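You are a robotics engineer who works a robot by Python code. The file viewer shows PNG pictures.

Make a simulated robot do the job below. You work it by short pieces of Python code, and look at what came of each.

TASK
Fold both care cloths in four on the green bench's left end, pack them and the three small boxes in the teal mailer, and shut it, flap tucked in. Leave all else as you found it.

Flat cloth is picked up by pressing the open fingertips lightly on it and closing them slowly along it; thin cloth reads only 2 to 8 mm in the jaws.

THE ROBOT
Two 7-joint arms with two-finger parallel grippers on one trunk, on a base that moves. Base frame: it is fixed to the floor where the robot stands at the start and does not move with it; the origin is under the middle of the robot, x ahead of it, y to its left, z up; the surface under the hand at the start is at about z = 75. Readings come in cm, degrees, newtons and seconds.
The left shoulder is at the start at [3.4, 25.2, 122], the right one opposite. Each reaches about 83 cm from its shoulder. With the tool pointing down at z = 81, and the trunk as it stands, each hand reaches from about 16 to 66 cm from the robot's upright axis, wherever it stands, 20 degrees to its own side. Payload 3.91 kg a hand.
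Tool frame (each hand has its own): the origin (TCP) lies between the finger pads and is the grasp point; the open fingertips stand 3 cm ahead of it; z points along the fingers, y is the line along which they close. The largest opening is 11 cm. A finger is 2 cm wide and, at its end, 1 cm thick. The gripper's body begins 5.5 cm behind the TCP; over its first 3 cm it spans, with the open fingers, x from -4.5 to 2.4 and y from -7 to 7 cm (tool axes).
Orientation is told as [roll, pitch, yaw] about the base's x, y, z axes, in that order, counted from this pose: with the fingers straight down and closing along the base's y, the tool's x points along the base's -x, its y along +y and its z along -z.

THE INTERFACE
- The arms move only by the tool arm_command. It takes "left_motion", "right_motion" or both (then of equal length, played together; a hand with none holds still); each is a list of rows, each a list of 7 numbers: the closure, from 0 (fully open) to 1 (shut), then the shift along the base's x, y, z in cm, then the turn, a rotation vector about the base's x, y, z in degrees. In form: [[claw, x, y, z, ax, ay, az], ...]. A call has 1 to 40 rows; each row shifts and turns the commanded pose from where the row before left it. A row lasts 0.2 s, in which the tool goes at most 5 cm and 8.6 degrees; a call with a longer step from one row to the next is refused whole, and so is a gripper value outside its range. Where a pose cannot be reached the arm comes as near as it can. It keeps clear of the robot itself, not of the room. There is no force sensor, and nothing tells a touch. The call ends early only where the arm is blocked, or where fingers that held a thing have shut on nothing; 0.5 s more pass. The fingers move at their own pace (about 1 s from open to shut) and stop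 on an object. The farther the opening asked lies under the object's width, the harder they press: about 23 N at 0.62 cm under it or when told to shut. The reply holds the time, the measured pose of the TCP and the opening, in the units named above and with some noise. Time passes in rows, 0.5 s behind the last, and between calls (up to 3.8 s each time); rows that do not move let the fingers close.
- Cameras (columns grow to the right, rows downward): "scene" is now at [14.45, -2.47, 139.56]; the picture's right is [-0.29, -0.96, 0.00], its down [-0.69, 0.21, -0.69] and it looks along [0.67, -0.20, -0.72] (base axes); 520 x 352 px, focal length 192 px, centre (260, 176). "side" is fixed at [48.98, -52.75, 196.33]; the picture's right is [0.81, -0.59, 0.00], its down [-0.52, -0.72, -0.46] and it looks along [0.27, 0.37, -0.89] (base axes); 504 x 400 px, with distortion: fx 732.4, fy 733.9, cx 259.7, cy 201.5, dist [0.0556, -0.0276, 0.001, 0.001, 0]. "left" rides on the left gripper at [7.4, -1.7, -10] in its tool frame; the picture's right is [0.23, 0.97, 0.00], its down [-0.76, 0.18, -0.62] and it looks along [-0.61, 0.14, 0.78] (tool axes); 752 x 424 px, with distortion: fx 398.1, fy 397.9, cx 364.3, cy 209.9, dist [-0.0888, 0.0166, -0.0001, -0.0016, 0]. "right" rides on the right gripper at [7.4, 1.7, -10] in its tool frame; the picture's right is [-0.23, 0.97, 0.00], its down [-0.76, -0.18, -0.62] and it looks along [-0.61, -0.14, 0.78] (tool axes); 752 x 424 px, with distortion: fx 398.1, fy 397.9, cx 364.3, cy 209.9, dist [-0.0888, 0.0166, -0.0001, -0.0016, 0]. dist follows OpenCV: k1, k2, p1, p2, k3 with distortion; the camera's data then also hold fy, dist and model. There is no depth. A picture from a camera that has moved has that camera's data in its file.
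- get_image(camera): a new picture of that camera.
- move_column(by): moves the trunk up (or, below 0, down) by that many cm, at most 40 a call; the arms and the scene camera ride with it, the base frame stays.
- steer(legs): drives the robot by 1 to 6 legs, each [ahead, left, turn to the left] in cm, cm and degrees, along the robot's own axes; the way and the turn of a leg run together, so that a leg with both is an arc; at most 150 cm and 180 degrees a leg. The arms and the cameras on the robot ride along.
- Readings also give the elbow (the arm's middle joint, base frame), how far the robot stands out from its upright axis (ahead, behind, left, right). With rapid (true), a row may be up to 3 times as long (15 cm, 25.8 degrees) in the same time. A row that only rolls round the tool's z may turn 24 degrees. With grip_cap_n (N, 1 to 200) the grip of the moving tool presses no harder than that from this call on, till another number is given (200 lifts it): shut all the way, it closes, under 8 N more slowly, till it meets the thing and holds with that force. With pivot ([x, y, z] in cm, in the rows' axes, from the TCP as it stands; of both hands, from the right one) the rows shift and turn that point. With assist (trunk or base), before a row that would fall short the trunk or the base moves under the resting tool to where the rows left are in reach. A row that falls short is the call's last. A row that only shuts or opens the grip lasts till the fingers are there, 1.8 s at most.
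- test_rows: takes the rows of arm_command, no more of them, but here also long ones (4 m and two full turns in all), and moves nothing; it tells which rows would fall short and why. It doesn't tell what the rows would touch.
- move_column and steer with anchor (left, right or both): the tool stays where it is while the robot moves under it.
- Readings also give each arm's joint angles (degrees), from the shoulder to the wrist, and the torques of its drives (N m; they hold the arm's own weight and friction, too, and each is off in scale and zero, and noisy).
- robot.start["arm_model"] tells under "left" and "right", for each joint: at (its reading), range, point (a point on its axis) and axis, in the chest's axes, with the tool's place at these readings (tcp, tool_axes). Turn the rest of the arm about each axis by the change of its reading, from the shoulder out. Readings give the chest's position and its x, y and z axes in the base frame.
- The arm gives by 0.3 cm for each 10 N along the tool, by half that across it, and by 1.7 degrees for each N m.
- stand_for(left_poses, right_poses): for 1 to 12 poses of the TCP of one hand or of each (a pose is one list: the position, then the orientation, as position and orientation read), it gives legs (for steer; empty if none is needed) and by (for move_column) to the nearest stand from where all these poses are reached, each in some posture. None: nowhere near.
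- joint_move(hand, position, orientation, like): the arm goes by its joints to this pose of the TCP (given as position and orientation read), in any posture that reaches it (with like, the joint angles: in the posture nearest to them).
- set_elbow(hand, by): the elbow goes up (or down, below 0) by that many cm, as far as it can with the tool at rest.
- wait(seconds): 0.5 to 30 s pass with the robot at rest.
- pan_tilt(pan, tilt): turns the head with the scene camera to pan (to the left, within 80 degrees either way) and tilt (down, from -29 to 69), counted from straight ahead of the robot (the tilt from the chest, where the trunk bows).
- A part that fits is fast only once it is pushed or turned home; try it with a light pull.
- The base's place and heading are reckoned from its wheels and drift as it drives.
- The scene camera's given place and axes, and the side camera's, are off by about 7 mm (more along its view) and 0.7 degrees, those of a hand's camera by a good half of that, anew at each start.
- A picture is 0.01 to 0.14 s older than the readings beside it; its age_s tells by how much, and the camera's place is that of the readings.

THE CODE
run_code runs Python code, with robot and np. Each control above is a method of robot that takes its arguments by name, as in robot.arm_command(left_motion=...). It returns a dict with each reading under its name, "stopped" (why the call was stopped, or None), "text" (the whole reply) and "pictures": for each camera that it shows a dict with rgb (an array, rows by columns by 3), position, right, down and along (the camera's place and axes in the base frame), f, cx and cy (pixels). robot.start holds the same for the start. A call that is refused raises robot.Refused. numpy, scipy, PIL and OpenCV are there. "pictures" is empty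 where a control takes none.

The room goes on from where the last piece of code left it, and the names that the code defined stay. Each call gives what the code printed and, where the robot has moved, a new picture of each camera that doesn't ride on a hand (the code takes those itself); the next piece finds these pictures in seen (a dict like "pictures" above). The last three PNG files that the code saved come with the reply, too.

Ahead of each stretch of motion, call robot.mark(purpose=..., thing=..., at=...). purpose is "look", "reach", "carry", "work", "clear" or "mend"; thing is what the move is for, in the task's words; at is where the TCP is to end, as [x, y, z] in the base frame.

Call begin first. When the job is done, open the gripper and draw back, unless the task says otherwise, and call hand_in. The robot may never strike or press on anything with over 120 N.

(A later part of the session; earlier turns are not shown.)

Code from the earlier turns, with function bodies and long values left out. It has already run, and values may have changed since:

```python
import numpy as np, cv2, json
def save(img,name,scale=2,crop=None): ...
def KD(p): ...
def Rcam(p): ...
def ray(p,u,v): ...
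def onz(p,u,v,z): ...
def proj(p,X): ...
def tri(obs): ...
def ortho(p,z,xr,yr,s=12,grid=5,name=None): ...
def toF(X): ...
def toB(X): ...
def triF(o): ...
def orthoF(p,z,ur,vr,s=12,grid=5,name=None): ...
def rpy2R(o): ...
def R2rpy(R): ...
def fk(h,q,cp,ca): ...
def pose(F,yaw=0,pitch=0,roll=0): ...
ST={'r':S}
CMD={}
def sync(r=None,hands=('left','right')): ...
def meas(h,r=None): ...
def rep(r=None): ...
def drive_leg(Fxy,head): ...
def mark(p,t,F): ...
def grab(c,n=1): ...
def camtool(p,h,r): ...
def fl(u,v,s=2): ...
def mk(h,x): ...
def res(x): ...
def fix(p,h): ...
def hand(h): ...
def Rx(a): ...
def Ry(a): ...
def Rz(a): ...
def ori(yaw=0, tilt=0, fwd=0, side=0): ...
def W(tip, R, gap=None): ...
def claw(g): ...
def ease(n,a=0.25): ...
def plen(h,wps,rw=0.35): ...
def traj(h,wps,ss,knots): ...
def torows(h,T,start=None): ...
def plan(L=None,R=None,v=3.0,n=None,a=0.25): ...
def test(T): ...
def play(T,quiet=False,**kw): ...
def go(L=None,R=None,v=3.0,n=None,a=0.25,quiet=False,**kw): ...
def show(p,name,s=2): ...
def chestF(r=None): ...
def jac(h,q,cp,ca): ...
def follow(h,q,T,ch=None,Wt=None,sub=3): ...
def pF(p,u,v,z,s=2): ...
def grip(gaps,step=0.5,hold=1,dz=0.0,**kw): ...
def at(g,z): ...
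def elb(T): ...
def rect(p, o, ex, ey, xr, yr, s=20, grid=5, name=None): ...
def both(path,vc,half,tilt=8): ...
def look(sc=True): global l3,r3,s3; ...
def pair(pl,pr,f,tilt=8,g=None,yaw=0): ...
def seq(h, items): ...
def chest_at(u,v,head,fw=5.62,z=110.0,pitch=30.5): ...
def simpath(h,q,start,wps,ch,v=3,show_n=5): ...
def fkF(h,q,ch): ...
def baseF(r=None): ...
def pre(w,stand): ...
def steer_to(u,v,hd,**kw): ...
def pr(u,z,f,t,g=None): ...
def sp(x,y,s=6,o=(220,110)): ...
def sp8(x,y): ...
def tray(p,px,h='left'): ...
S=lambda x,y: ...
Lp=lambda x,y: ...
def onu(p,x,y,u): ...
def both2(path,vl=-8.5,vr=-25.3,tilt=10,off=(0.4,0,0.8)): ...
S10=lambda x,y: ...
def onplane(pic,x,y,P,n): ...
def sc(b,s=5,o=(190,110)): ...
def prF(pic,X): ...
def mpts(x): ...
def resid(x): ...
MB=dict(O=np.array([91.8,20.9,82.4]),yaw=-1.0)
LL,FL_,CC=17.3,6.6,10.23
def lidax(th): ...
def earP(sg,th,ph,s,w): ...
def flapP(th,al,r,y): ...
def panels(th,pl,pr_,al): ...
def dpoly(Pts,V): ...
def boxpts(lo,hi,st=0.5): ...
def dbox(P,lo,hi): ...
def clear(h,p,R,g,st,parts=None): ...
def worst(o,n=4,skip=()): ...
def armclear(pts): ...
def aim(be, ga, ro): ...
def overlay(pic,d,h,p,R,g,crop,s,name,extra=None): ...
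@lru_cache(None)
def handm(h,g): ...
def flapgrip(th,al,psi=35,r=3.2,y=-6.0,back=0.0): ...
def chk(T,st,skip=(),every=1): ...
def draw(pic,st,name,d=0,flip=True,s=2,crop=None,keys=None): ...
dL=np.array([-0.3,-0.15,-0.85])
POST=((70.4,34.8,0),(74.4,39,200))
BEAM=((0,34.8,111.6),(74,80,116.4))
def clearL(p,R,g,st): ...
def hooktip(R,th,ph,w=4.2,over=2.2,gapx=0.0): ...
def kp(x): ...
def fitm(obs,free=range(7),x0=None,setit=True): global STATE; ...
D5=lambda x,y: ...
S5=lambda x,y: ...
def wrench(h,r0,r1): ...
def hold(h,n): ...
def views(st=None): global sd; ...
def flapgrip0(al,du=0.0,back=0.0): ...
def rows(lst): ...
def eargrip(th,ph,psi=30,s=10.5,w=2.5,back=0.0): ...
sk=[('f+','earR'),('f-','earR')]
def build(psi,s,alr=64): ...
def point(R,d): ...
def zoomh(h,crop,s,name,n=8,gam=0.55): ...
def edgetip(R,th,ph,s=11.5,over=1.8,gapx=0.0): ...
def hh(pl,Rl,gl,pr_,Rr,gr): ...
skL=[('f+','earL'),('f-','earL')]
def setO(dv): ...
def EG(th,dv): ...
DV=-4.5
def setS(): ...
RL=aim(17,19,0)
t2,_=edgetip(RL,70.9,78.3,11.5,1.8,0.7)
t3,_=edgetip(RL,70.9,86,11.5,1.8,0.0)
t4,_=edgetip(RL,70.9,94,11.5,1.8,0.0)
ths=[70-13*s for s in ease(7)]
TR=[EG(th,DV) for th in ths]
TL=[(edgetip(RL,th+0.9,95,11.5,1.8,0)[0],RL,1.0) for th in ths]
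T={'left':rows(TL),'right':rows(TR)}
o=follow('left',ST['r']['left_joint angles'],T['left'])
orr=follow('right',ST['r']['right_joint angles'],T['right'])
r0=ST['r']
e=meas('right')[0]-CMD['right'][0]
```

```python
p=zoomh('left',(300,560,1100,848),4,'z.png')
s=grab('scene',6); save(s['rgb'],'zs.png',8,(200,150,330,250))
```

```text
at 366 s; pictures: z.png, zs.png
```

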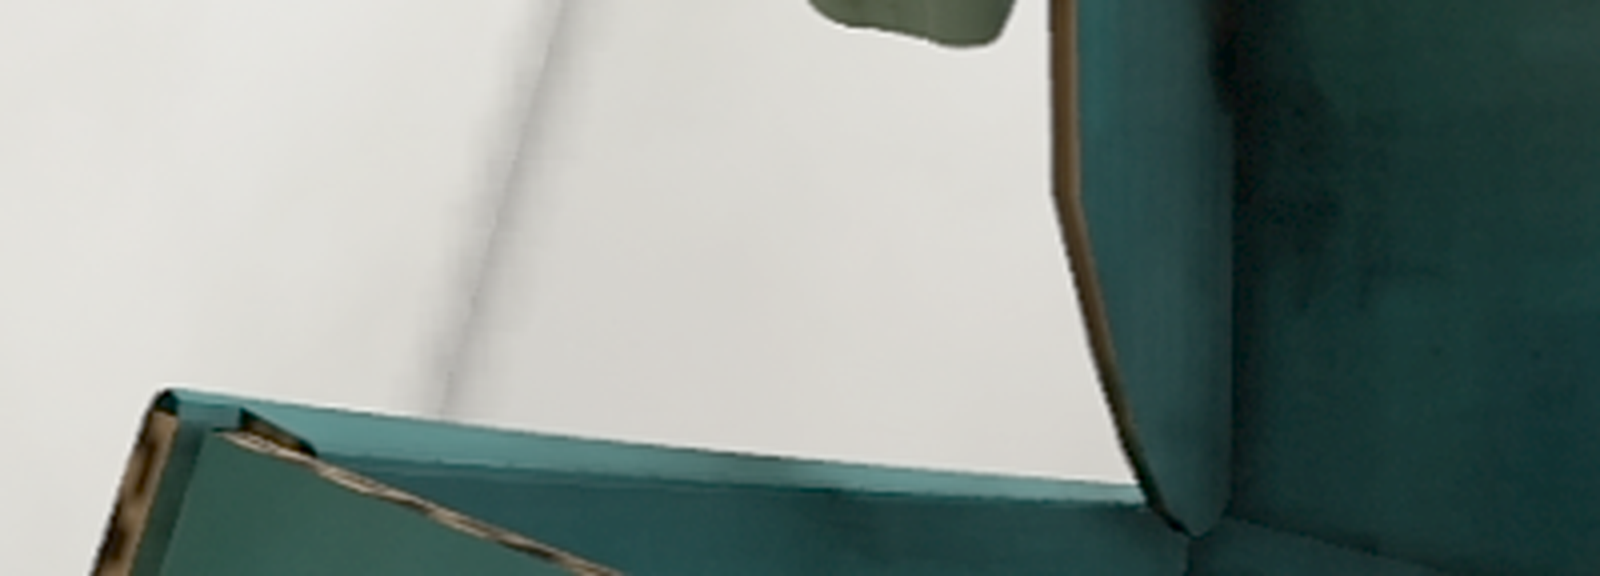

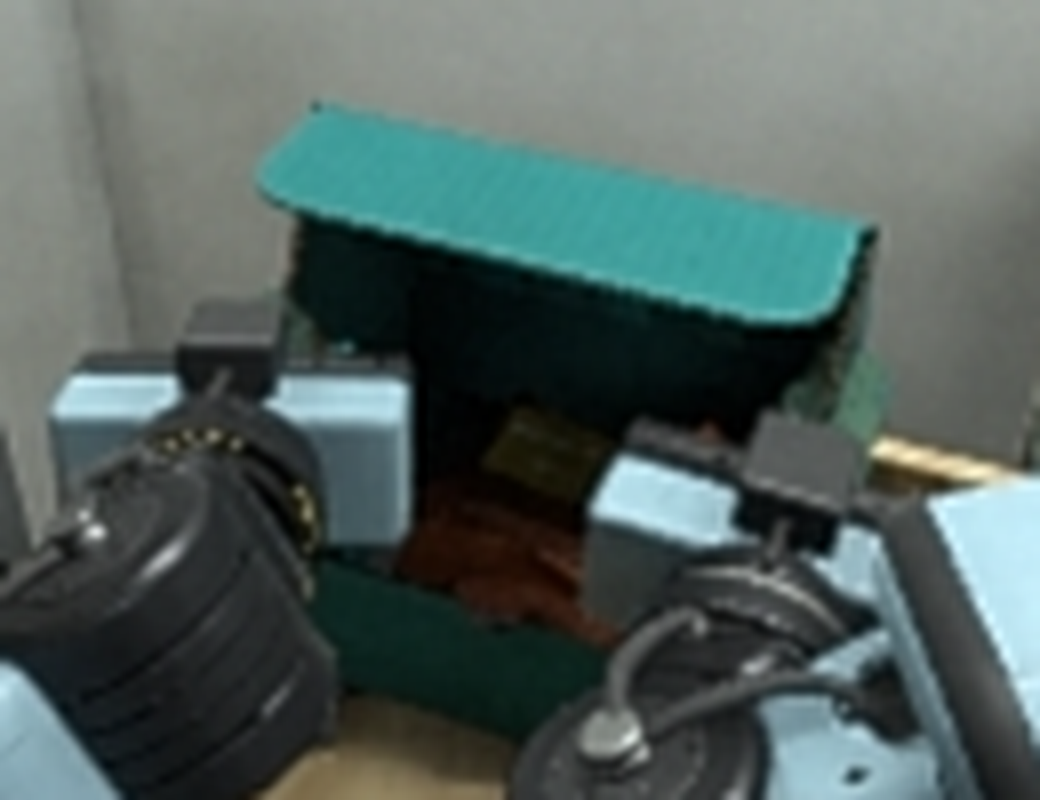

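```python
def lidtip(R,th,b_,over=1.6,gap=0.0,al=54):
    # left fingertip hooked over the lid's front crease (model coords + dL); calibrated so that the finger just touches
    e,b,n=lidax(th); C=MB['O']+LL*e+b_*b; d=R[:,2]
    be=np.degrees(np.arctan2(-d[2],d[0])); dr=d/np.hypot(d[0],d[2]) if th>be else -e
    t=C+over*dr-R[:,0]; Pn=panels(th,88,88,al); H=handm('left',0.1); Q=np.r_[H['f+'],H['f-']]@R.T-3*d
    t=t-2.0*n
    for _ in range(30):
        c=min(dpoly(t+Q,Pn['lid']).min(),dpoly(t+Q,Pn['flap']).min())-0.12
        if abs(c-gap)<0.02: break
        t=t+0.8*(c-gap)*n
    return t+dL
RT=aim(50,14,0)
setO(0)
for th in (58,50,40,30,20,10,0): 
    t=lidtip(RT,th,5); print(th,t.round(1),worst(clearL(t-3*RT[:,2],RT,0.1,(th,88,88,54 if th>25 else 100)),5,[('f+','lid'),('f-','lid')]))
tg=lidtip(RT,57.9,5,1.8,0.9); print(tg)
t0=CMD['left'][0]+3*RL[:,2]
Wl=[W(t0-5*RL[:,2]+[0,0.5,0],RL,0),W((74.0,25.8,93.0),aim(27,17,0),0),W((75.5,25.5,100.0),aim(38,15,0),0),W((83,26,101),aim(48,14,0),0),W(tg+[-0.3,0,1.8],RT,0),W(tg,RT,0)]
T=plan(L=Wl,v=2.8); n=len(T['left']); print(n)
dv=[DV]*4+[DV+4.5*s for s in ease(7)]; dv+=[dv[-1]]*(n-len(dv))
T['right']=rows([EG(57,d_) for d_ in dv])
for i in range(n):
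    setO(min(0,dv[i]+0.25)); pl,Rl,_=T['left'][i]; pr_,Rr,_=T['right'][i]
    print(i,(pl+3*Rl[:,2]).round(1),worst(clearL(pl,Rl,0.1,(57.9,88,93,54)),3),hh(pl,Rl,0.1,pr_,Rr,0.3))
setO(0); chk({'left':T['left']},(57.9,88,93,54),skL); test(T)
```

```text
58 [86.6 26.2 95.8] [(('f+', 'flap'), 0.0), (('f-', 'flap'), 0.2), (('f+', 'earL'), 3.8), (('body', 'flap'), 4.0), (('cam', 'flap'), 4.8)]
50 [84.7 26.  94.4] [(('f+', 'flap'), 0.0), (('f-', 'flap'), 0.3), (('f+', 'earL'), 4.0), (('body', 'flap'), 4.7), (('f-', 'earL'), 5.1)]
40 [82.7 26.  92.5] [(('f+', 'flap'), 0.3), (('f-', 'flap'), 0.5), (('f+', 'earL'), 4.0), (('f-', 'earL'), 5.1), (('body', 'post'), 5.2)]
30 [81.  26.  90.3] [(('f+', 'flap'), 0.5), (('f-', 'flap'), 0.7), (('f+', 'earL'), 4.0), (('body', 'post'), 4.8), (('f-', 'earL'), 5.1)]
20 [79.8 26.  87.8] [(('f+', 'flap'), 0.7), (('f-', 'flap'), 0.9), (('f+', 'earL'), 4.0), (('body', 'post'), 4.5), (('f-', 'earL'), 5.1)]
10 [79.1 26.  85.1] [(('f+', 'flap'), 0.9), (('f-', 'flap'), 1.1), (('f+', 'front'), 3.3), (('f-', 'front'), 3.5), (('f+', 'earL'), 4.0)]
0 [78.8 26.  82.3] [(('f+', 'flap'), 1.0), (('f+', 'front'), 1.2), (('f-', 'flap'), 1.2), (('f-', 'front'), 1.4), (('f+', 'earL'), 4.0)]
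[87.49 26.26 96.11]
16
0 [82.7 27.8 87.2] [(('f-', 'earL'), -0.1), (('f+', 'earL'), 0.3), (('body', 'flap'), 2.7)] 6.3
1 [81.4 27.4 87.5] [(('f-', 'earL'), -0.1), (('f+', 'earL'), 0.4), (('body', 'flap'), 3.1)] 6.3
2 [79.6 27.  88.2] [(('f-', 'earL'), 1.1), (('f+', 'earL'), 1.2), (('body', 'flap'), 4.3)] 6.5
3 [77.4 26.5 89.3] [(('f-', 'earL'), 2.9), (('f+', 'earL'), 2.9), (('body', 'post'), 5.7)] 6.9
4 [75.  26.1 91.1] [(('f-', 'flap'), 5.0), (('f+', 'flap'), 5.3), (('f-', 'earL'), 5.6)] 7.2
5 [74.  25.8 93.1] [(('f-', 'flap'), 4.1), (('f+', 'flap'), 4.3), (('body', 'post'), 7.1)] 7.1
6 [74.2 25.6 95.8] [(('f-', 'flap'), 2.8), (('f+', 'flap'), 3.1), (('body', 'post'), 6.7)] 7.8
7 [74.8 25.5 98.7] [(('f-', 'flap'), 3.4), (('f+', 'flap'), 3.6), (('body', 'post'), 6.1)] 9.5
8 [ 75.7  25.5 100.1] [(('f-', 'flap'), 3.6), (('f+', 'flap'), 3.8), (('body', 'post'), 5.6)] 10.3
9 [ 77.8  25.6 100.6] [(('f-', 'flap'), 3.1), (('f+', 'flap'), 3.2), (('body', 'post'), 5.2)] 10.5
10 [ 80.8  25.8 100.9] [(('f+', 'flap'), 3.6), (('f-', 'flap'), 3.6), (('body', 'post'), 4.9)] 11.2
11 [ 83.4  26.  101. ] [(('f+', 'flap'), 3.8), (('f-', 'flap'), 3.8), (('f-', 'lid'), 4.3)] 12.2
12 [85.9 26.2 99.6] [(('f+', 'lid'), 2.7), (('f+', 'flap'), 2.7), (('f-', 'lid'), 2.7)] 11.3
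13 [87.1 26.3 98. ] [(('f+', 'lid'), 1.8), (('f+', 'flap'), 1.8), (('f-', 'lid'), 2.1)] 10.1
14 [87.4 26.3 96.8] [(('f+', 'lid'), 1.3), (('f+', 'flap'), 1.3), (('f-', 'lid'), 1.5)] 9.1
15 [87.5 26.3 96.1] [(('f+', 'lid'), 0.9), (('f+', 'flap'), 0.9), (('f-', 'lid'), 1.1)] 8.5
left n 16 hand [((('f+', 'lid'), 0.1), 15), ((('f+', 'lid'), 0.5), 14), ((('f+', 'lid'), 1.1), 13)] arm post/beam [4.  2.1] ik err 0.0
   0 elb [37. 36. 87.] wr [63. 21. 94.] q [ 77.  12. -60.  93. -14. -62.  61.]
   4 elb [35. 39. 87.] wr [ 56.  20. 100.] q [ 76.  17. -58. 114.  -4. -80.  54.]
   8 elb [42. 38. 95.] wr [ 59.  21. 114.] q [ 91.  10. -47. 108.  22. -99.  44.]
   11 elb [ 46.  34. 100.] wr [ 69.  22. 117.] q [102.   0. -46.  80.  29. -94.  35.]
   15 elb [ 47.  32. 100.] wr [ 74.  23. 113.] q [102.  -4. -47.  66.  27. -85.  32.]
test 16 rows: every row is in reach
at 366 s; pictures: scene, side
```

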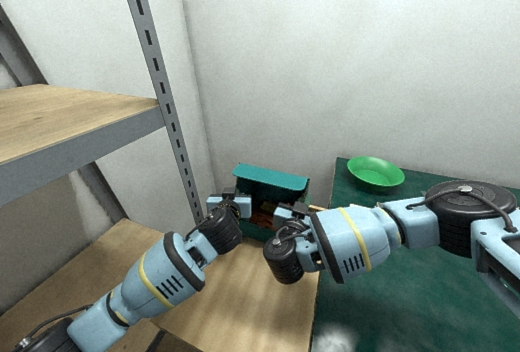

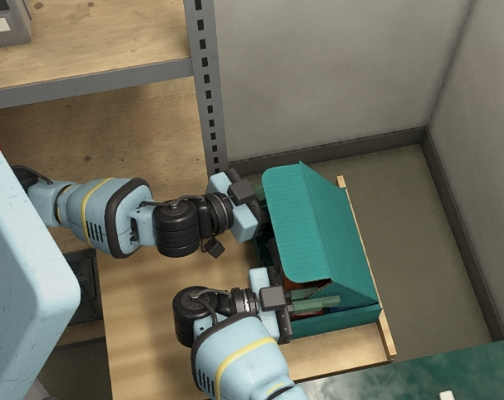

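```python
def flaptip(R,th,al,r,y,gap=0.0):
    # right fingertip so that its foremost point touches the flap's outer face at (r,y)
    e,b,n=lidax(th); a=np.radians(al); f=np.cos(a)*e+np.sin(a)*n; no=np.sin(a)*e-np.cos(a)*n   # along flap, outward normal
    H=handm('right',0.1); Q=(np.r_[H['f+'],H['f-']]); Q=Q[Q[:,2]>1.5]@R.T-3*R[:,2]
    h=Q@no; w=np.exp(-(h-h.min())/0.15); c=(Q*w[:,None]).sum(0)/w.sum(); c=c+no*(h.min()-c@no)
    return flapP(th,al,r,y)+no*(0.12+gap)-c
BL=3.0; RT=aim(48,15,0); setO(0)
skF=[('f+','flap'),('f-','flap')]
for be,ga,ro in((20,25,0),(10,25,0),(20,35,0),(15,30,25)):
    RR=aim(be,ga,ro); print(be,ga,ro); seqs=[]
    for th,al,r in((36,54,5),(36,80,5),(34,110,5),(26,110,4.5),(19,110,3.3)):
        tl=lidtip(RT,th,BL,al=al); tr=flaptip(RR,th,al,r,-5); seqs.append((tr,RR,1.0))
        print('  ',th,al,tr.round(1),worst(clear('right',tr-3*RR[:,2],RR,0.1,(th,88,88,al)),3,skF),'hh',hh(tl-3*RT[:,2],RT,0.1,tr-3*RR[:,2],RR,0.1))
    o=follow('right',ST['r']['right_joint angles'],rows(seqs),sub=12); print('   q',o[-1][0].round(0),'elb',o[-1][1][3].round(0),'wr',o[-1][1][5].round(0))
```

```text
20 25 0
   36 54 [75.4 16.5 92.2] [(('f-', 'lid'), 3.8), (('f+', 'lid'), 4.2), (('body', 'flap'), 6.0)] hh 0.1
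   36 80 [76.1 16.8 90.1] [(('f-', 'lid'), 3.3), (('f+', 'lid'), 3.8), (('f-', 'earR'), 5.8)] hh 0.3
   34 110 [77.8 16.7 87.1] [(('f+', 'front'), 3.7), (('f-', 'front'), 3.8), (('f-', 'lid'), 3.9)] hh 1.9
   26 110 [77.1 16.7 85. ] [(('f+', 'front'), 1.6), (('f-', 'front'), 1.6), (('f-', 'lid'), 3.7)] hh 2.1
   19 110 [76.8 16.7 84.1] [(('f+', 'front'), 0.6), (('f-', 'front'), 0.6), (('f-', 'lid'), 2.7)] hh 1.4
   q [ 111.   21. -112.  114.    3.  -94.  112.] elb [ 73. -17. 102.] wr [58.  8. 92.]
10 25 0
   36 54 [75.3 16.5 92.3] [(('f-', 'lid'), 4.0), (('f+', 'lid'), 4.5), (('body', 'flap'), 5.7)] hh 0.0
   36 80 [76.1 16.7 90.2] [(('f-', 'lid'), 3.5), (('f+', 'lid'), 3.9), (('f-', 'earR'), 5.8)] hh 1.4
   34 110 [77.8 16.8 87.5] [(('f-', 'lid'), 3.5), (('f+', 'lid'), 3.8), (('f+', 'front'), 4.1)] hh 2.9
   26 110 [77.3 16.8 85.4] [(('f+', 'front'), 1.9), (('f-', 'front'), 2.0), (('cam', 'table'), 2.2)] hh 3.2
   19 110 [76.9 16.7 84.3] [(('f+', 'front'), 0.8), (('f-', 'front'), 0.8), (('cam', 'table'), 1.1)] hh 2.9
   q [ 110.   18. -118.  111.   -7.  -99.  117.] elb [ 73. -15. 102.] wr [57.  8. 88.]
20 35 0
   36 54 [75.2 16.7 92.2] [(('f-', 'lid'), 3.8), (('f+', 'lid'), 4.4), (('body', 'flap'), 5.4)] hh 0.1
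   36 80 [76.  16.9 90.1] [(('f-', 'lid'), 3.4), (('f+', 'lid'), 4.0), (('body', 'flap'), 5.9)] hh 0.7
   34 110 [77.6 16.8 87.2] [(('f+', 'front'), 3.7), (('f-', 'lid'), 3.8), (('f-', 'front'), 3.8)] hh 2.7
   26 110 [77.  16.7 85.1] [(('f+', 'front'), 1.6), (('f-', 'front'), 1.7), (('f-', 'lid'), 3.7)] hh 2.7
   19 110 [76.7 16.7 84.1] [(('f-', 'front'), 0.6), (('f+', 'front'), 0.6), (('f-', 'lid'), 2.7)] hh 2.1
   q [ 114.   26. -115.  118.   -1.  -83.  111.] elb [ 74. -20. 104.] wr [60.  5. 92.]
15 30 25
   36 54 [75.5 16.2 92.4] [(('f-', 'lid'), 3.7), (('f+', 'lid'), 4.3), (('body', 'flap'), 5.6)] hh 0.8
   36 80 [76.1 16.7 90. ] [(('f-', 'lid'), 3.5), (('f+', 'lid'), 4.2), (('f-', 'earR'), 5.5)] hh 0.8
   34 110 [77.7 16.9 87.4] [(('f-', 'lid'), 3.4), (('f+', 'front'), 3.7), (('f+', 'lid'), 4.1)] hh 2.5
   26 110 [77.2 16.8 85.4] [(('f+', 'front'), 1.6), (('f-', 'front'), 2.2), (('f-', 'lid'), 3.1)] hh 2.7
   19 110 [77.  16.7 84.3] [(('f+', 'front'), 0.5), (('f-', 'front'), 1.1), (('f-', 'lid'), 2.2)] hh 2.4
   q [ 118.   19. -124.  115.   -0.  -91.   96.] elb [ 73. -16. 106.] wr [59.  6. 90.]
at 366 s; pictures: none, as the robot has not moved
```

```python
from scipy.spatial import cKDTree
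import itertools
setO(0)
sts=((34,54,4.5),(34,80,5),(33,110,5),(19,110,3.3))
HL=np.concatenate(list(handm('left',0.1).values())); HR=np.concatenate(list(handm('right',0.1).values()))
Ls={}
for be,ga,ro,b_ in itertools.product((45,55),(8,15),(0,-30,-50),(3,5)):
    R=aim(be,ga,ro); ts=[lidtip(R,th,b_,al=al) for th,al,r in sts]
    post=min(dbox(t-3*R[:,2]+HL@R.T,*POST).min() for t in ts+[lidtip(R,0,b_,al=90)])
    Ls[be,ga,ro,b_]=([cKDTree(t-dL-3*R[:,2]+HL@R.T) for t in ts],post)
Rs={}
for be,ga,ro,y in itertools.product((15,),(30,42),(0,20),(-5,-7)):
    R=aim(be,ga,ro); Rs[be,ga,ro,y]=[flaptip(R,th,al,r,y)-3*R[:,2]+HR@R.T for th,al,r in sts]
print(list(Rs))
for kl,(tr_,post) in Ls.items():
    print(kl,'post',round(post,1),[round(min(t.query(P[::3])[0].min() for t,P in zip(tr_,Ps)),1) for Ps in Rs.values()])
```

```text
[(15, 30, 0, -5), (15, 30, 0, -7), (15, 30, 20, -5), (15, 30, 20, -7), (15, 42, 0, -5), (15, 42, 0, -7), (15, 42, 20, -5), (15, 42, 20, -7)]
(45, 8, 0, 3) post 6.2 [np.float64(0.7), np.float64(2.5), np.float64(1.2), np.float64(3.0), np.float64(2.4), np.float64(4.2), np.float64(3.0), np.float64(4.7)]
(45, 8, 0, 5) post 4.2 [np.float64(2.5), np.float64(4.5), np.float64(3.0), np.float64(4.9), np.float64(4.2), np.float64(5.5), np.float64(4.7), np.float64(5.9)]
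(45, 8, -30, 3) post 6.4 [np.float64(2.7), np.float64(4.1), np.float64(3.1), np.float64(4.5), np.float64(2.8), np.float64(4.1), np.float64(3.2), np.float64(4.5)]
(45, 8, -30, 5) post 4.4 [np.float64(4.1), np.float64(5.6), np.float64(4.5), np.float64(6.0), np.float64(4.1), np.float64(5.6), np.float64(4.5), np.float64(6.0)]
(45, 8, -50, 3) post 7.0 [np.float64(2.9), np.float64(4.0), np.float64(3.3), np.float64(4.4), np.float64(3.0), np.float64(4.0), np.float64(3.4), np.float64(4.4)]
(45, 8, -50, 5) post 5.0 [np.float64(4.0), np.float64(5.1), np.float64(4.4), np.float64(5.5), np.float64(4.0), np.float64(5.1), np.float64(4.4), np.float64(5.6)]
(45, 15, 0, 3) post 6.7 [np.float64(0.3), np.float64(0.6), np.float64(0.7), np.float64(1.7), np.float64(0.6), np.float64(2.4), np.float64(1.7), np.float64(3.2)]
(45, 15, 0, 5) post 4.7 [np.float64(0.6), np.float64(2.6), np.float64(1.7), np.float64(3.2), np.float64(2.4), np.float64(4.4), np.float64(3.2), np.float64(5.0)]
(45, 15, -30, 3) post 7.1 [np.float64(2.0), np.float64(3.3), np.float64(2.4), np.float64(3.7), np.float64(2.1), np.float64(3.2), np.float64(2.6), np.float64(3.7)]
(45, 15, -30, 5) post 5.1 [np.float64(3.3), np.float64(4.9), np.float64(3.7), np.float64(5.2), np.float64(3.2), np.float64(4.9), np.float64(3.7), np.float64(5.3)]
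(45, 15, -50, 3) post 7.6 [np.float64(2.4), np.float64(3.4), np.float64(2.8), np.float64(3.9), np.float64(2.4), np.float64(3.4), np.float64(2.9), np.float64(3.9)]
(45, 15, -50, 5) post 5.6 [np.float64(3.4), np.float64(4.7), np.float64(3.9), np.float64(5.1), np.float64(3.4), np.float64(4.8), np.float64(3.9), np.float64(5.1)]
(55, 8, 0, 3) post 6.0 [np.float64(1.9), np.float64(3.4), np.float64(3.0), np.float64(4.8), np.float64(3.3), np.float64(4.9), np.float64(4.7), np.float64(5.8)]
(55, 8, 0, 5) post 4.0 [np.float64(3.4), np.float64(5.0), np.float64(4.8), np.float64(6.3), np.float64(4.9), np.float64(6.6), np.float64(5.8), np.float64(6.9)]
(55, 8, -30, 3) post 6.2 [np.float64(3.9), np.float64(5.1), np.float64(4.3), np.float64(5.5), np.float64(3.9), np.float64(5.0), np.float64(4.4), np.float64(5.5)]
(55, 8, -30, 5) post 4.2 [np.float64(5.1), np.float64(6.5), np.float64(5.5), np.float64(6.9), np.float64(5.0), np.float64(6.5), np.float64(5.5), np.float64(6.9)]
(55, 8, -50, 3) post 6.8 [np.float64(4.2), np.float64(5.1), np.float64(4.6), np.float64(5.5), np.float64(4.2), np.float64(5.1), np.float64(4.7), np.float64(5.6)]
(55, 8, -50, 5) post 4.9 [np.float64(5.1), np.float64(6.2), np.float64(5.5), np.float64(6.6), np.float64(5.1), np.float64(6.3), np.float64(5.6), np.float64(6.6)]
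(55, 15, 0, 3) post 6.3 [np.float64(1.8), np.float64(2.6), np.float64(1.2), np.float64(3.2), np.float64(2.6), np.float64(3.7), np.float64(2.8), np.float64(4.7)]
(55, 15, 0, 5) post 4.3 [np.float64(2.6), np.float64(3.7), np.float64(3.2), np.float64(5.2), np.float64(3.7), np.float64(5.3), np.float64(4.7), np.float64(6.6)]
(55, 15, -30, 3) post 6.8 [np.float64(3.5), np.float64(4.4), np.float64(3.8), np.float64(4.8), np.float64(3.5), np.float64(4.4), np.float64(3.9), np.float64(4.8)]
(55, 15, -30, 5) post 4.8 [np.float64(4.4), np.float64(5.8), np.float64(4.8), np.float64(6.2), np.float64(4.4), np.float64(5.8), np.float64(4.8), np.float64(6.2)]
(55, 15, -50, 3) post 7.2 [np.float64(3.7), np.float64(4.7), np.float64(4.1), np.float64(5.1), np.float64(3.7), np.float64(4.7), np.float64(4.2), np.float64(5.1)]
(55, 15, -50, 5) post 5.2 [np.float64(4.7), np.float64(5.9), np.float64(5.1), np.float64(6.3), np.float64(4.7), np.float64(5.9), np.float64(5.1), np.float64(6.3)]
at 366 s; pictures: none, as the robot has not moved
```

```python
BL=4.5; RT=aim(48,9,0); setO(0)
tg=lidtip(RT,57.9,BL,1.8,0.9); print(tg)
Wl=[W(t0-5*RL[:,2]+[0,0.5,0],RL,0),W((74.3,25.0,93.0),aim(24,16,0),0),W((75.5,23.8,99.3),aim(31,13,0),0),W((83,24.2,100.0),aim(42,10,0),0),W(tg+[-0.4,-0.3,1.8],RT,0),W(tg,RT,0)]
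T=plan(L=Wl,v=2.8); n=len(T['left']); print(n)
dv=[DV]*4+[DV+4.6*s for s in ease(7)]; dv+=[dv[-1]]*(n-len(dv))
T['right']=rows([EG(57,d_) for d_ in dv])
o=follow('left',ST['r']['left_joint angles'],T['left']); orr=follow('right',ST['r']['right_joint angles'],T['right'])
for i in range(n):
    setO(min(0,dv[i]+0.25)); pl,Rl,_=T['left'][i]; pr_,Rr,_=T['right'][i]
    print(i,(pl+3*Rl[:,2]).round(1),worst(clearL(pl,Rl,0.1,(57.9,88,93,54)),1),hh(pl,Rl,0.1,pr_,Rr,0.3),armclear(o[i][1]),o[i][1][3].round(0),np.linalg.norm(o[i][1][5]-orr[i][1][5]).round(1))
setO(0); test(T); print(BEAM)
```

```text
[87.48 25.6  96.15]
15
0 [82.7 27.8 87.2] [(('f-', 'earL'), -0.1)] 6.3 (np.float64(10.8), np.float64(8.6)) [37. 36. 87.] 13.8
1 [81.3 27.5 87.5] [(('f-', 'earL'), -0.0)] 6.4 (np.float64(11.8), np.float64(8.7)) [36. 37. 87.] 13.8
2 [79.4 27.  88.3] [(('f-', 'earL'), 1.3)] 6.6 (np.float64(13.3), np.float64(8.7)) [35. 37. 86.] 14.0
3 [77.  26.3 89.6] [(('f-', 'earL'), 3.3)] 6.9 (np.float64(14.9), np.float64(8.5)) [34. 38. 87.] 15.3
4 [74.9 25.5 91.5] [(('f-', 'flap'), 4.7)] 6.8 (np.float64(16.3), np.float64(8.1)) [35. 39. 87.] 17.0
5 [74.3 24.8 93.7] [(('f-', 'flap'), 3.5)] 6.3 (np.float64(16.3), np.float64(7.5)) [36. 39. 88.] 18.4
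6 [74.7 24.2 96.8] [(('f-', 'flap'), 2.6)] 7.2 (np.float64(15.4), np.float64(6.7)) [38. 38. 90.] 20.5
7 [75.3 23.8 99.1] [(('f-', 'flap'), 3.2)] 8.3 (np.float64(14.4), np.float64(5.7)) [40. 38. 92.] 22.5
8 [76.8 23.8 99.6] [(('f-', 'flap'), 2.5)] 8.2 (np.float64(12.6), np.float64(4.6)) [41. 37. 94.] 23.2
9 [79.7 24.  99.9] [(('f+', 'flap'), 2.4)] 8.3 (np.float64(9.9), np.float64(3.8)) [43. 36. 96.] 24.0
10 [ 82.7  24.2 100. ] [(('f+', 'flap'), 2.7)] 9.1 (np.float64(7.3), np.float64(3.2)) [45. 35. 98.] 25.3
11 [85.4 24.7 99.4] [(('f+', 'flap'), 2.3)] 9.8 (np.float64(5.3), np.float64(2.8)) [46. 34. 99.] 26.4
12 [87.  25.3 98.1] [(('f+', 'lid'), 1.8)] 9.7 (np.float64(4.1), np.float64(2.7)) [ 47.  33. 100.] 26.9
13 [87.4 25.5 96.9] [(('f+', 'lid'), 1.4)] 8.8 (np.float64(3.8), np.float64(2.8)) [ 47.  33. 100.] 26.2
14 [87.5 25.6 96.2] [(('f+', 'lid'), 0.9)] 8.1 (np.float64(3.7), np.float64(3.0)) [ 47.  33. 100.] 25.6
test 15 rows: every row is in reach
((0, 34.8, 111.6), (74, 80, 116.4))
at 366 s; pictures: scene, side
```

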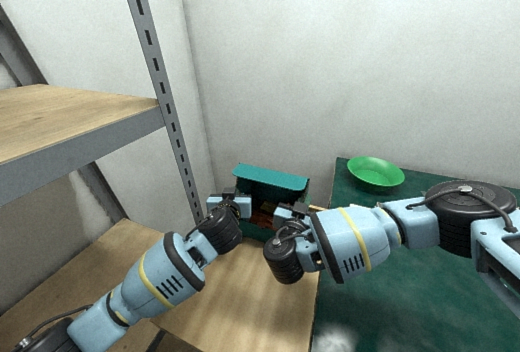

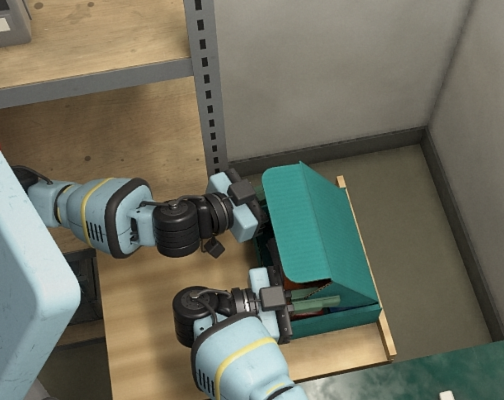

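```python
RT=aim(48,14,0); setO(0)
tg=lidtip(RT,57.9,BL,1.8,1.1); print(tg)
Wl=[W(t0-5*RL[:,2]+[0,0.5,0],RL,0),W((74.3,25.0,93.0),aim(24,16,0),0),W((75.5,23.9,99.5),aim(31,15,0),0),W((83,24.4,100.3),aim(42,14,0),0),W(tg+[-0.4,-0.3,1.8],RT,0),W(tg,RT,0)]
T=plan(L=Wl,v=2.7); n=len(T['left']); print(n)
dv=[DV]*4+[DV+4.6*s for s in ease(7)]; dv+=[dv[-1]]*(n-len(dv))
T['right']=rows([EG(57,d_) for d_ in dv]); setO(0)
r0=ST['r']; mark('reach','mailer lid',tg)
play(T); wrench('right',r0,ST['r'])
views((57.9,88,93,54))
```

```text
[87.68 25.77 96.28]
16
l tcp [85.8  25.26 98.48] tip [87.75 25.74 96.25] err [ 0.07 -0.02 -0.03] [-0.   0.1 -0.1] gap 0.0 elb [ 47.  31. 100.] q [100  -4 -46  67  25 -84  33]
r tcp [83.08 11.03 89.53] tip [86.07 10.88 89.28] err [-0.09 -0.07  0.  ] [ 0.1 -0.2 -0.2] gap 0.25 elb [ 73. -15. 103.] q [ 111   18 -110   99    2 -113  117]
t 370.0 base [22.48 -5.46] 28.6 chest [ 27.52  -2.67 110.02] pitch 30.4 out [73.0, 31.0, 31.0, 40.0]
NOTE ["left joints allow a turn about the tool's z of: [230.0, -110.0]", "right joints allow a turn about the tool's z of: [110.0, -320.0]"]
right dtau [ 1.96 -1.73  1.17  0.02 -0.74  0.93 -0.05] hand pushes with [ 2.23  5.28  2.11 -0.05  0.05  0.17]
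at 370 s; pictures: scene, side, right.png, left.png, side.png
```

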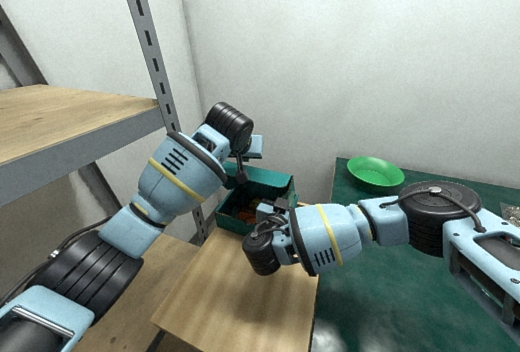

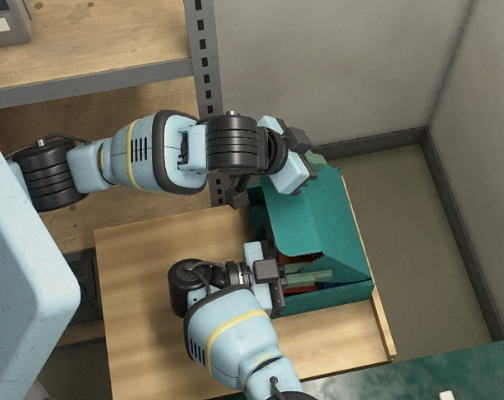

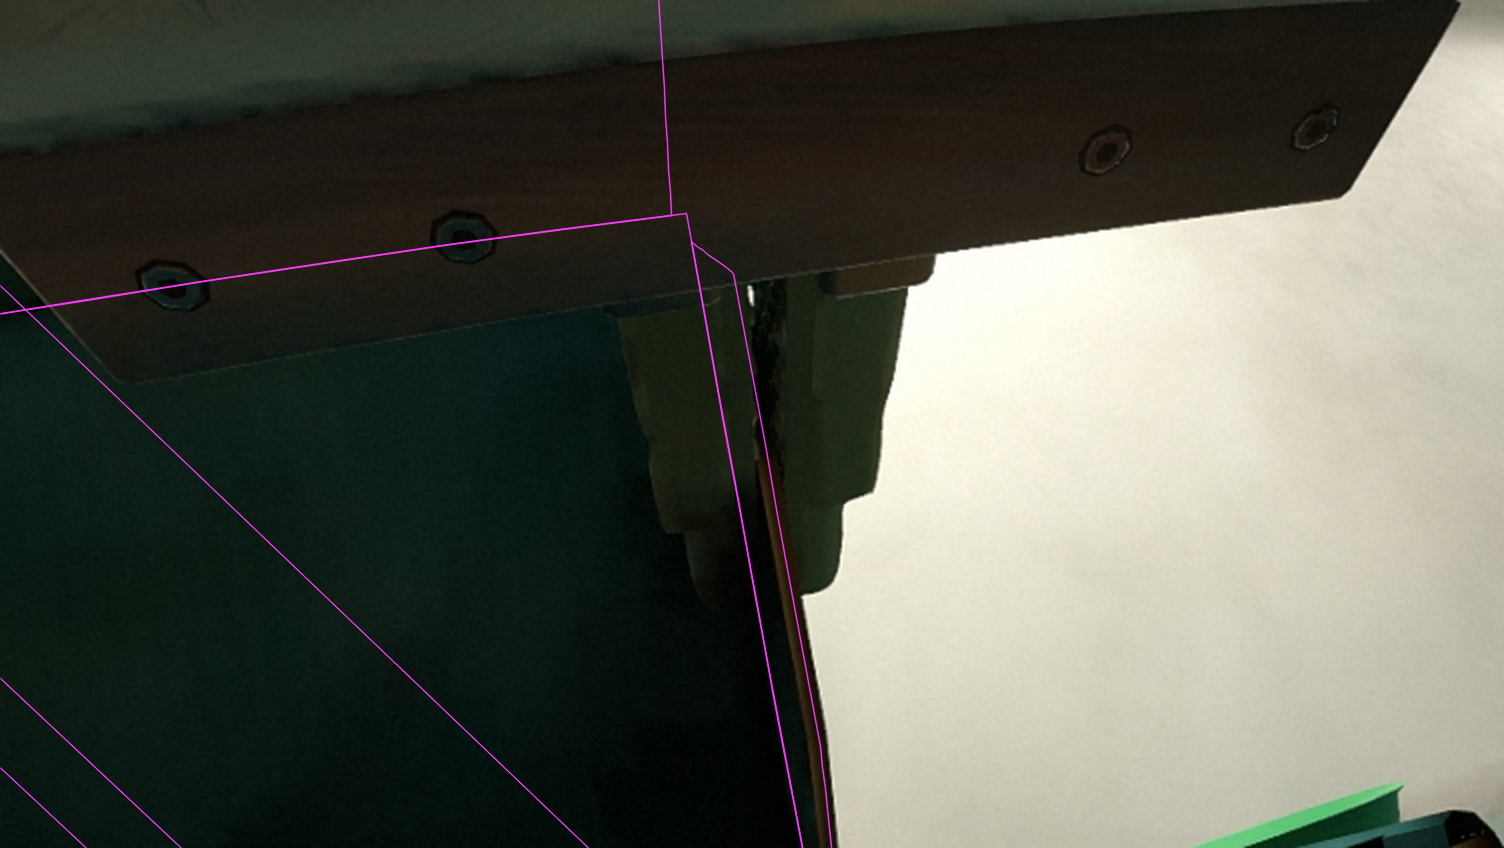

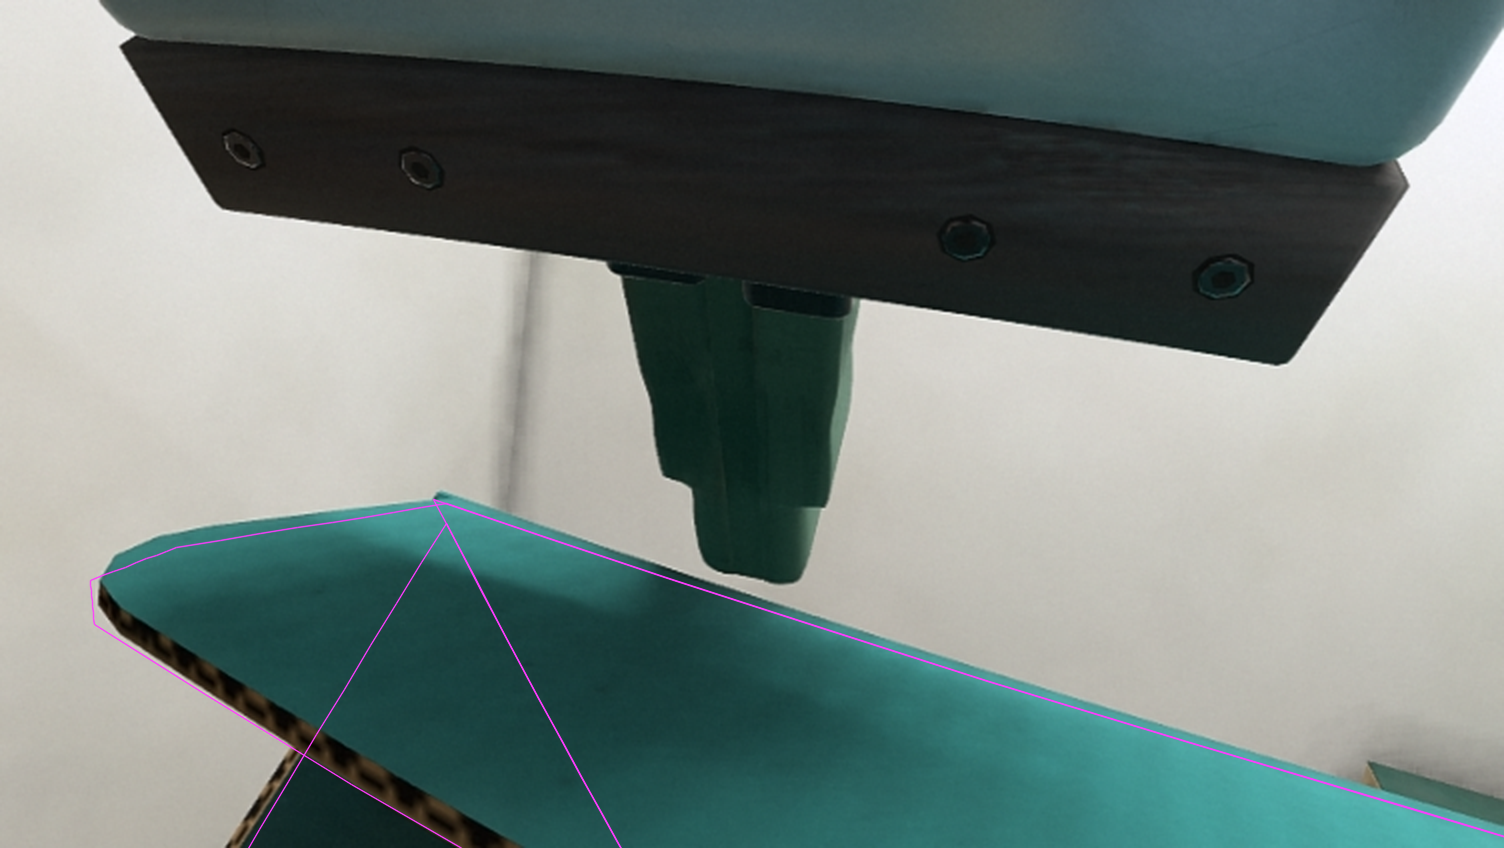

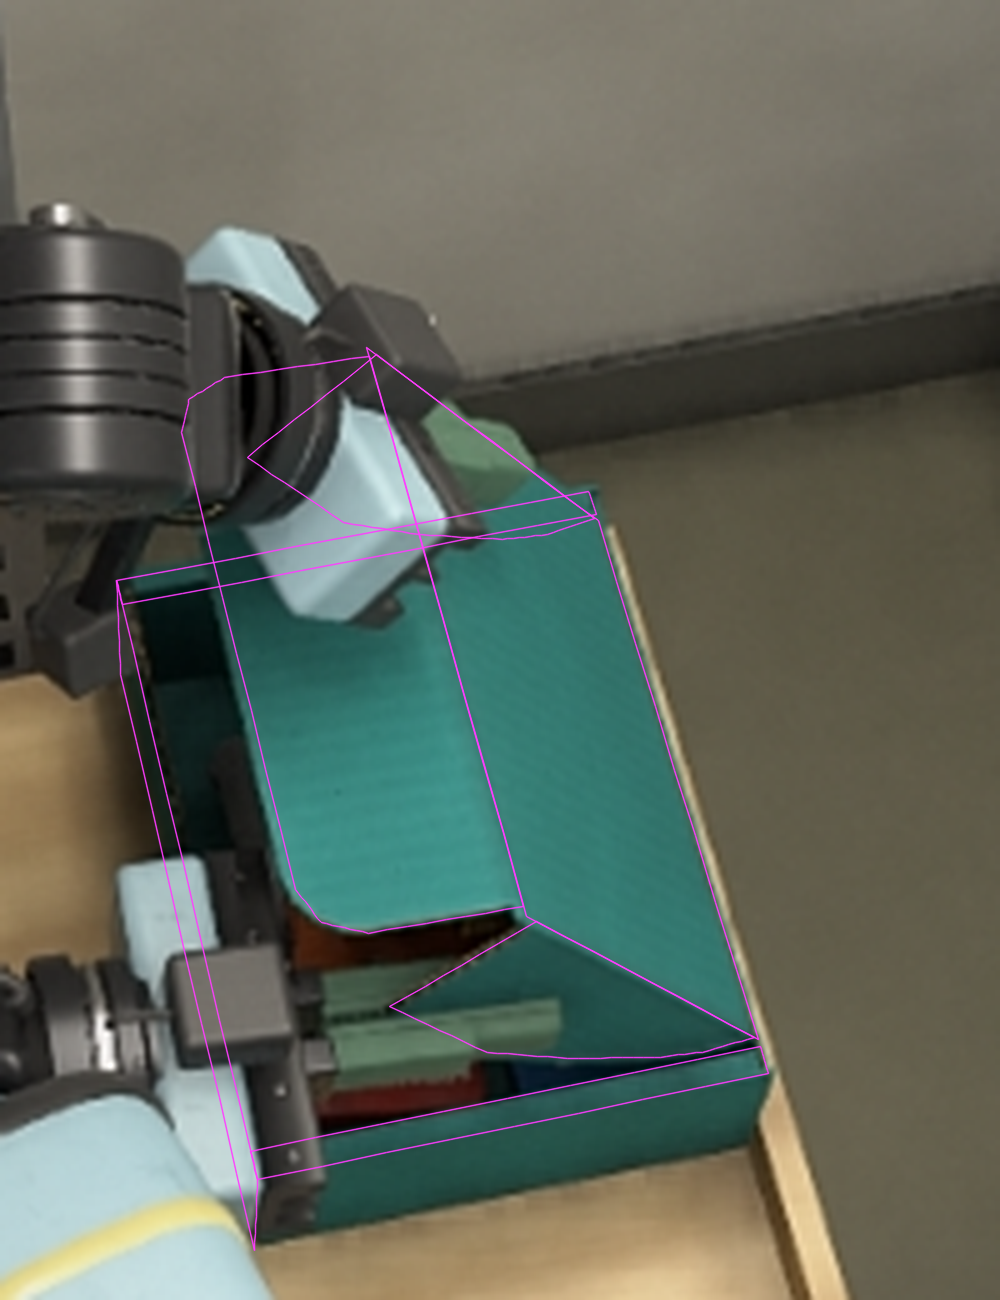

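```python
setO(0)
ta=lidtip(RT,57.9,BL,1.8,0.45); tb=lidtip(RT,57.9,BL,1.8,0.0); tc=lidtip(RT,56.5,BL,1.8,0.0)
pr_,Rr=CMD['right']
mark('work','mailer lid',tc)
T={'left':rows([(ta,RT,1.0),(tb,RT,1.0),(tb,RT,1.0),(tb,RT,1.0),((tb+tc)/2,RT,1.0),(tc,RT,1.0)]),'right':[(pr_,Rr,1.0)]*2+[(pr_,Rr,claw(3.0))]*4}
r0=ST['r']; play(T); wrench('left',r0,ST['r'])
views((56.5,88,88,54))
```

```text
l tcp [84.51 25.36 97.74] tip [86.45 25.84 95.51] err [0.07 0.07 0.04] [ 0.1  0.  -0.1] gap 0.0 elb [46. 32. 98.] q [ 98  -3 -47  72  24 -86  34]
r tcp [83.16 11.16 89.45] tip [86.14 11.01 89.2 ] err [-0.01  0.06 -0.08] [ 0.1 -0.2 -0.2] gap 2.96 elb [ 73. -15. 103.] q [ 111   18 -110   98    2 -112  117]
t 371.7 base [22.49 -5.45] 28.6 chest [ 27.55  -2.63 110.01] pitch 30.5 out [72.0, 30.0, 32.0, 40.0]
NOTE ["left joints allow a turn about the tool's z of: [230.0, -110.0]", "right joints allow a turn about the tool's z of: [110.0, -320.0]"]
left dtau [-2.64 -1.59 -1.07 -1.14  0.45 -0.28  0.11] hand pushes with [ 4.14 -3.06 -3.82 -0.04  0.48  0.4 ]
at 372 s; pictures: scene, side, right.png, left.png, side.png
```

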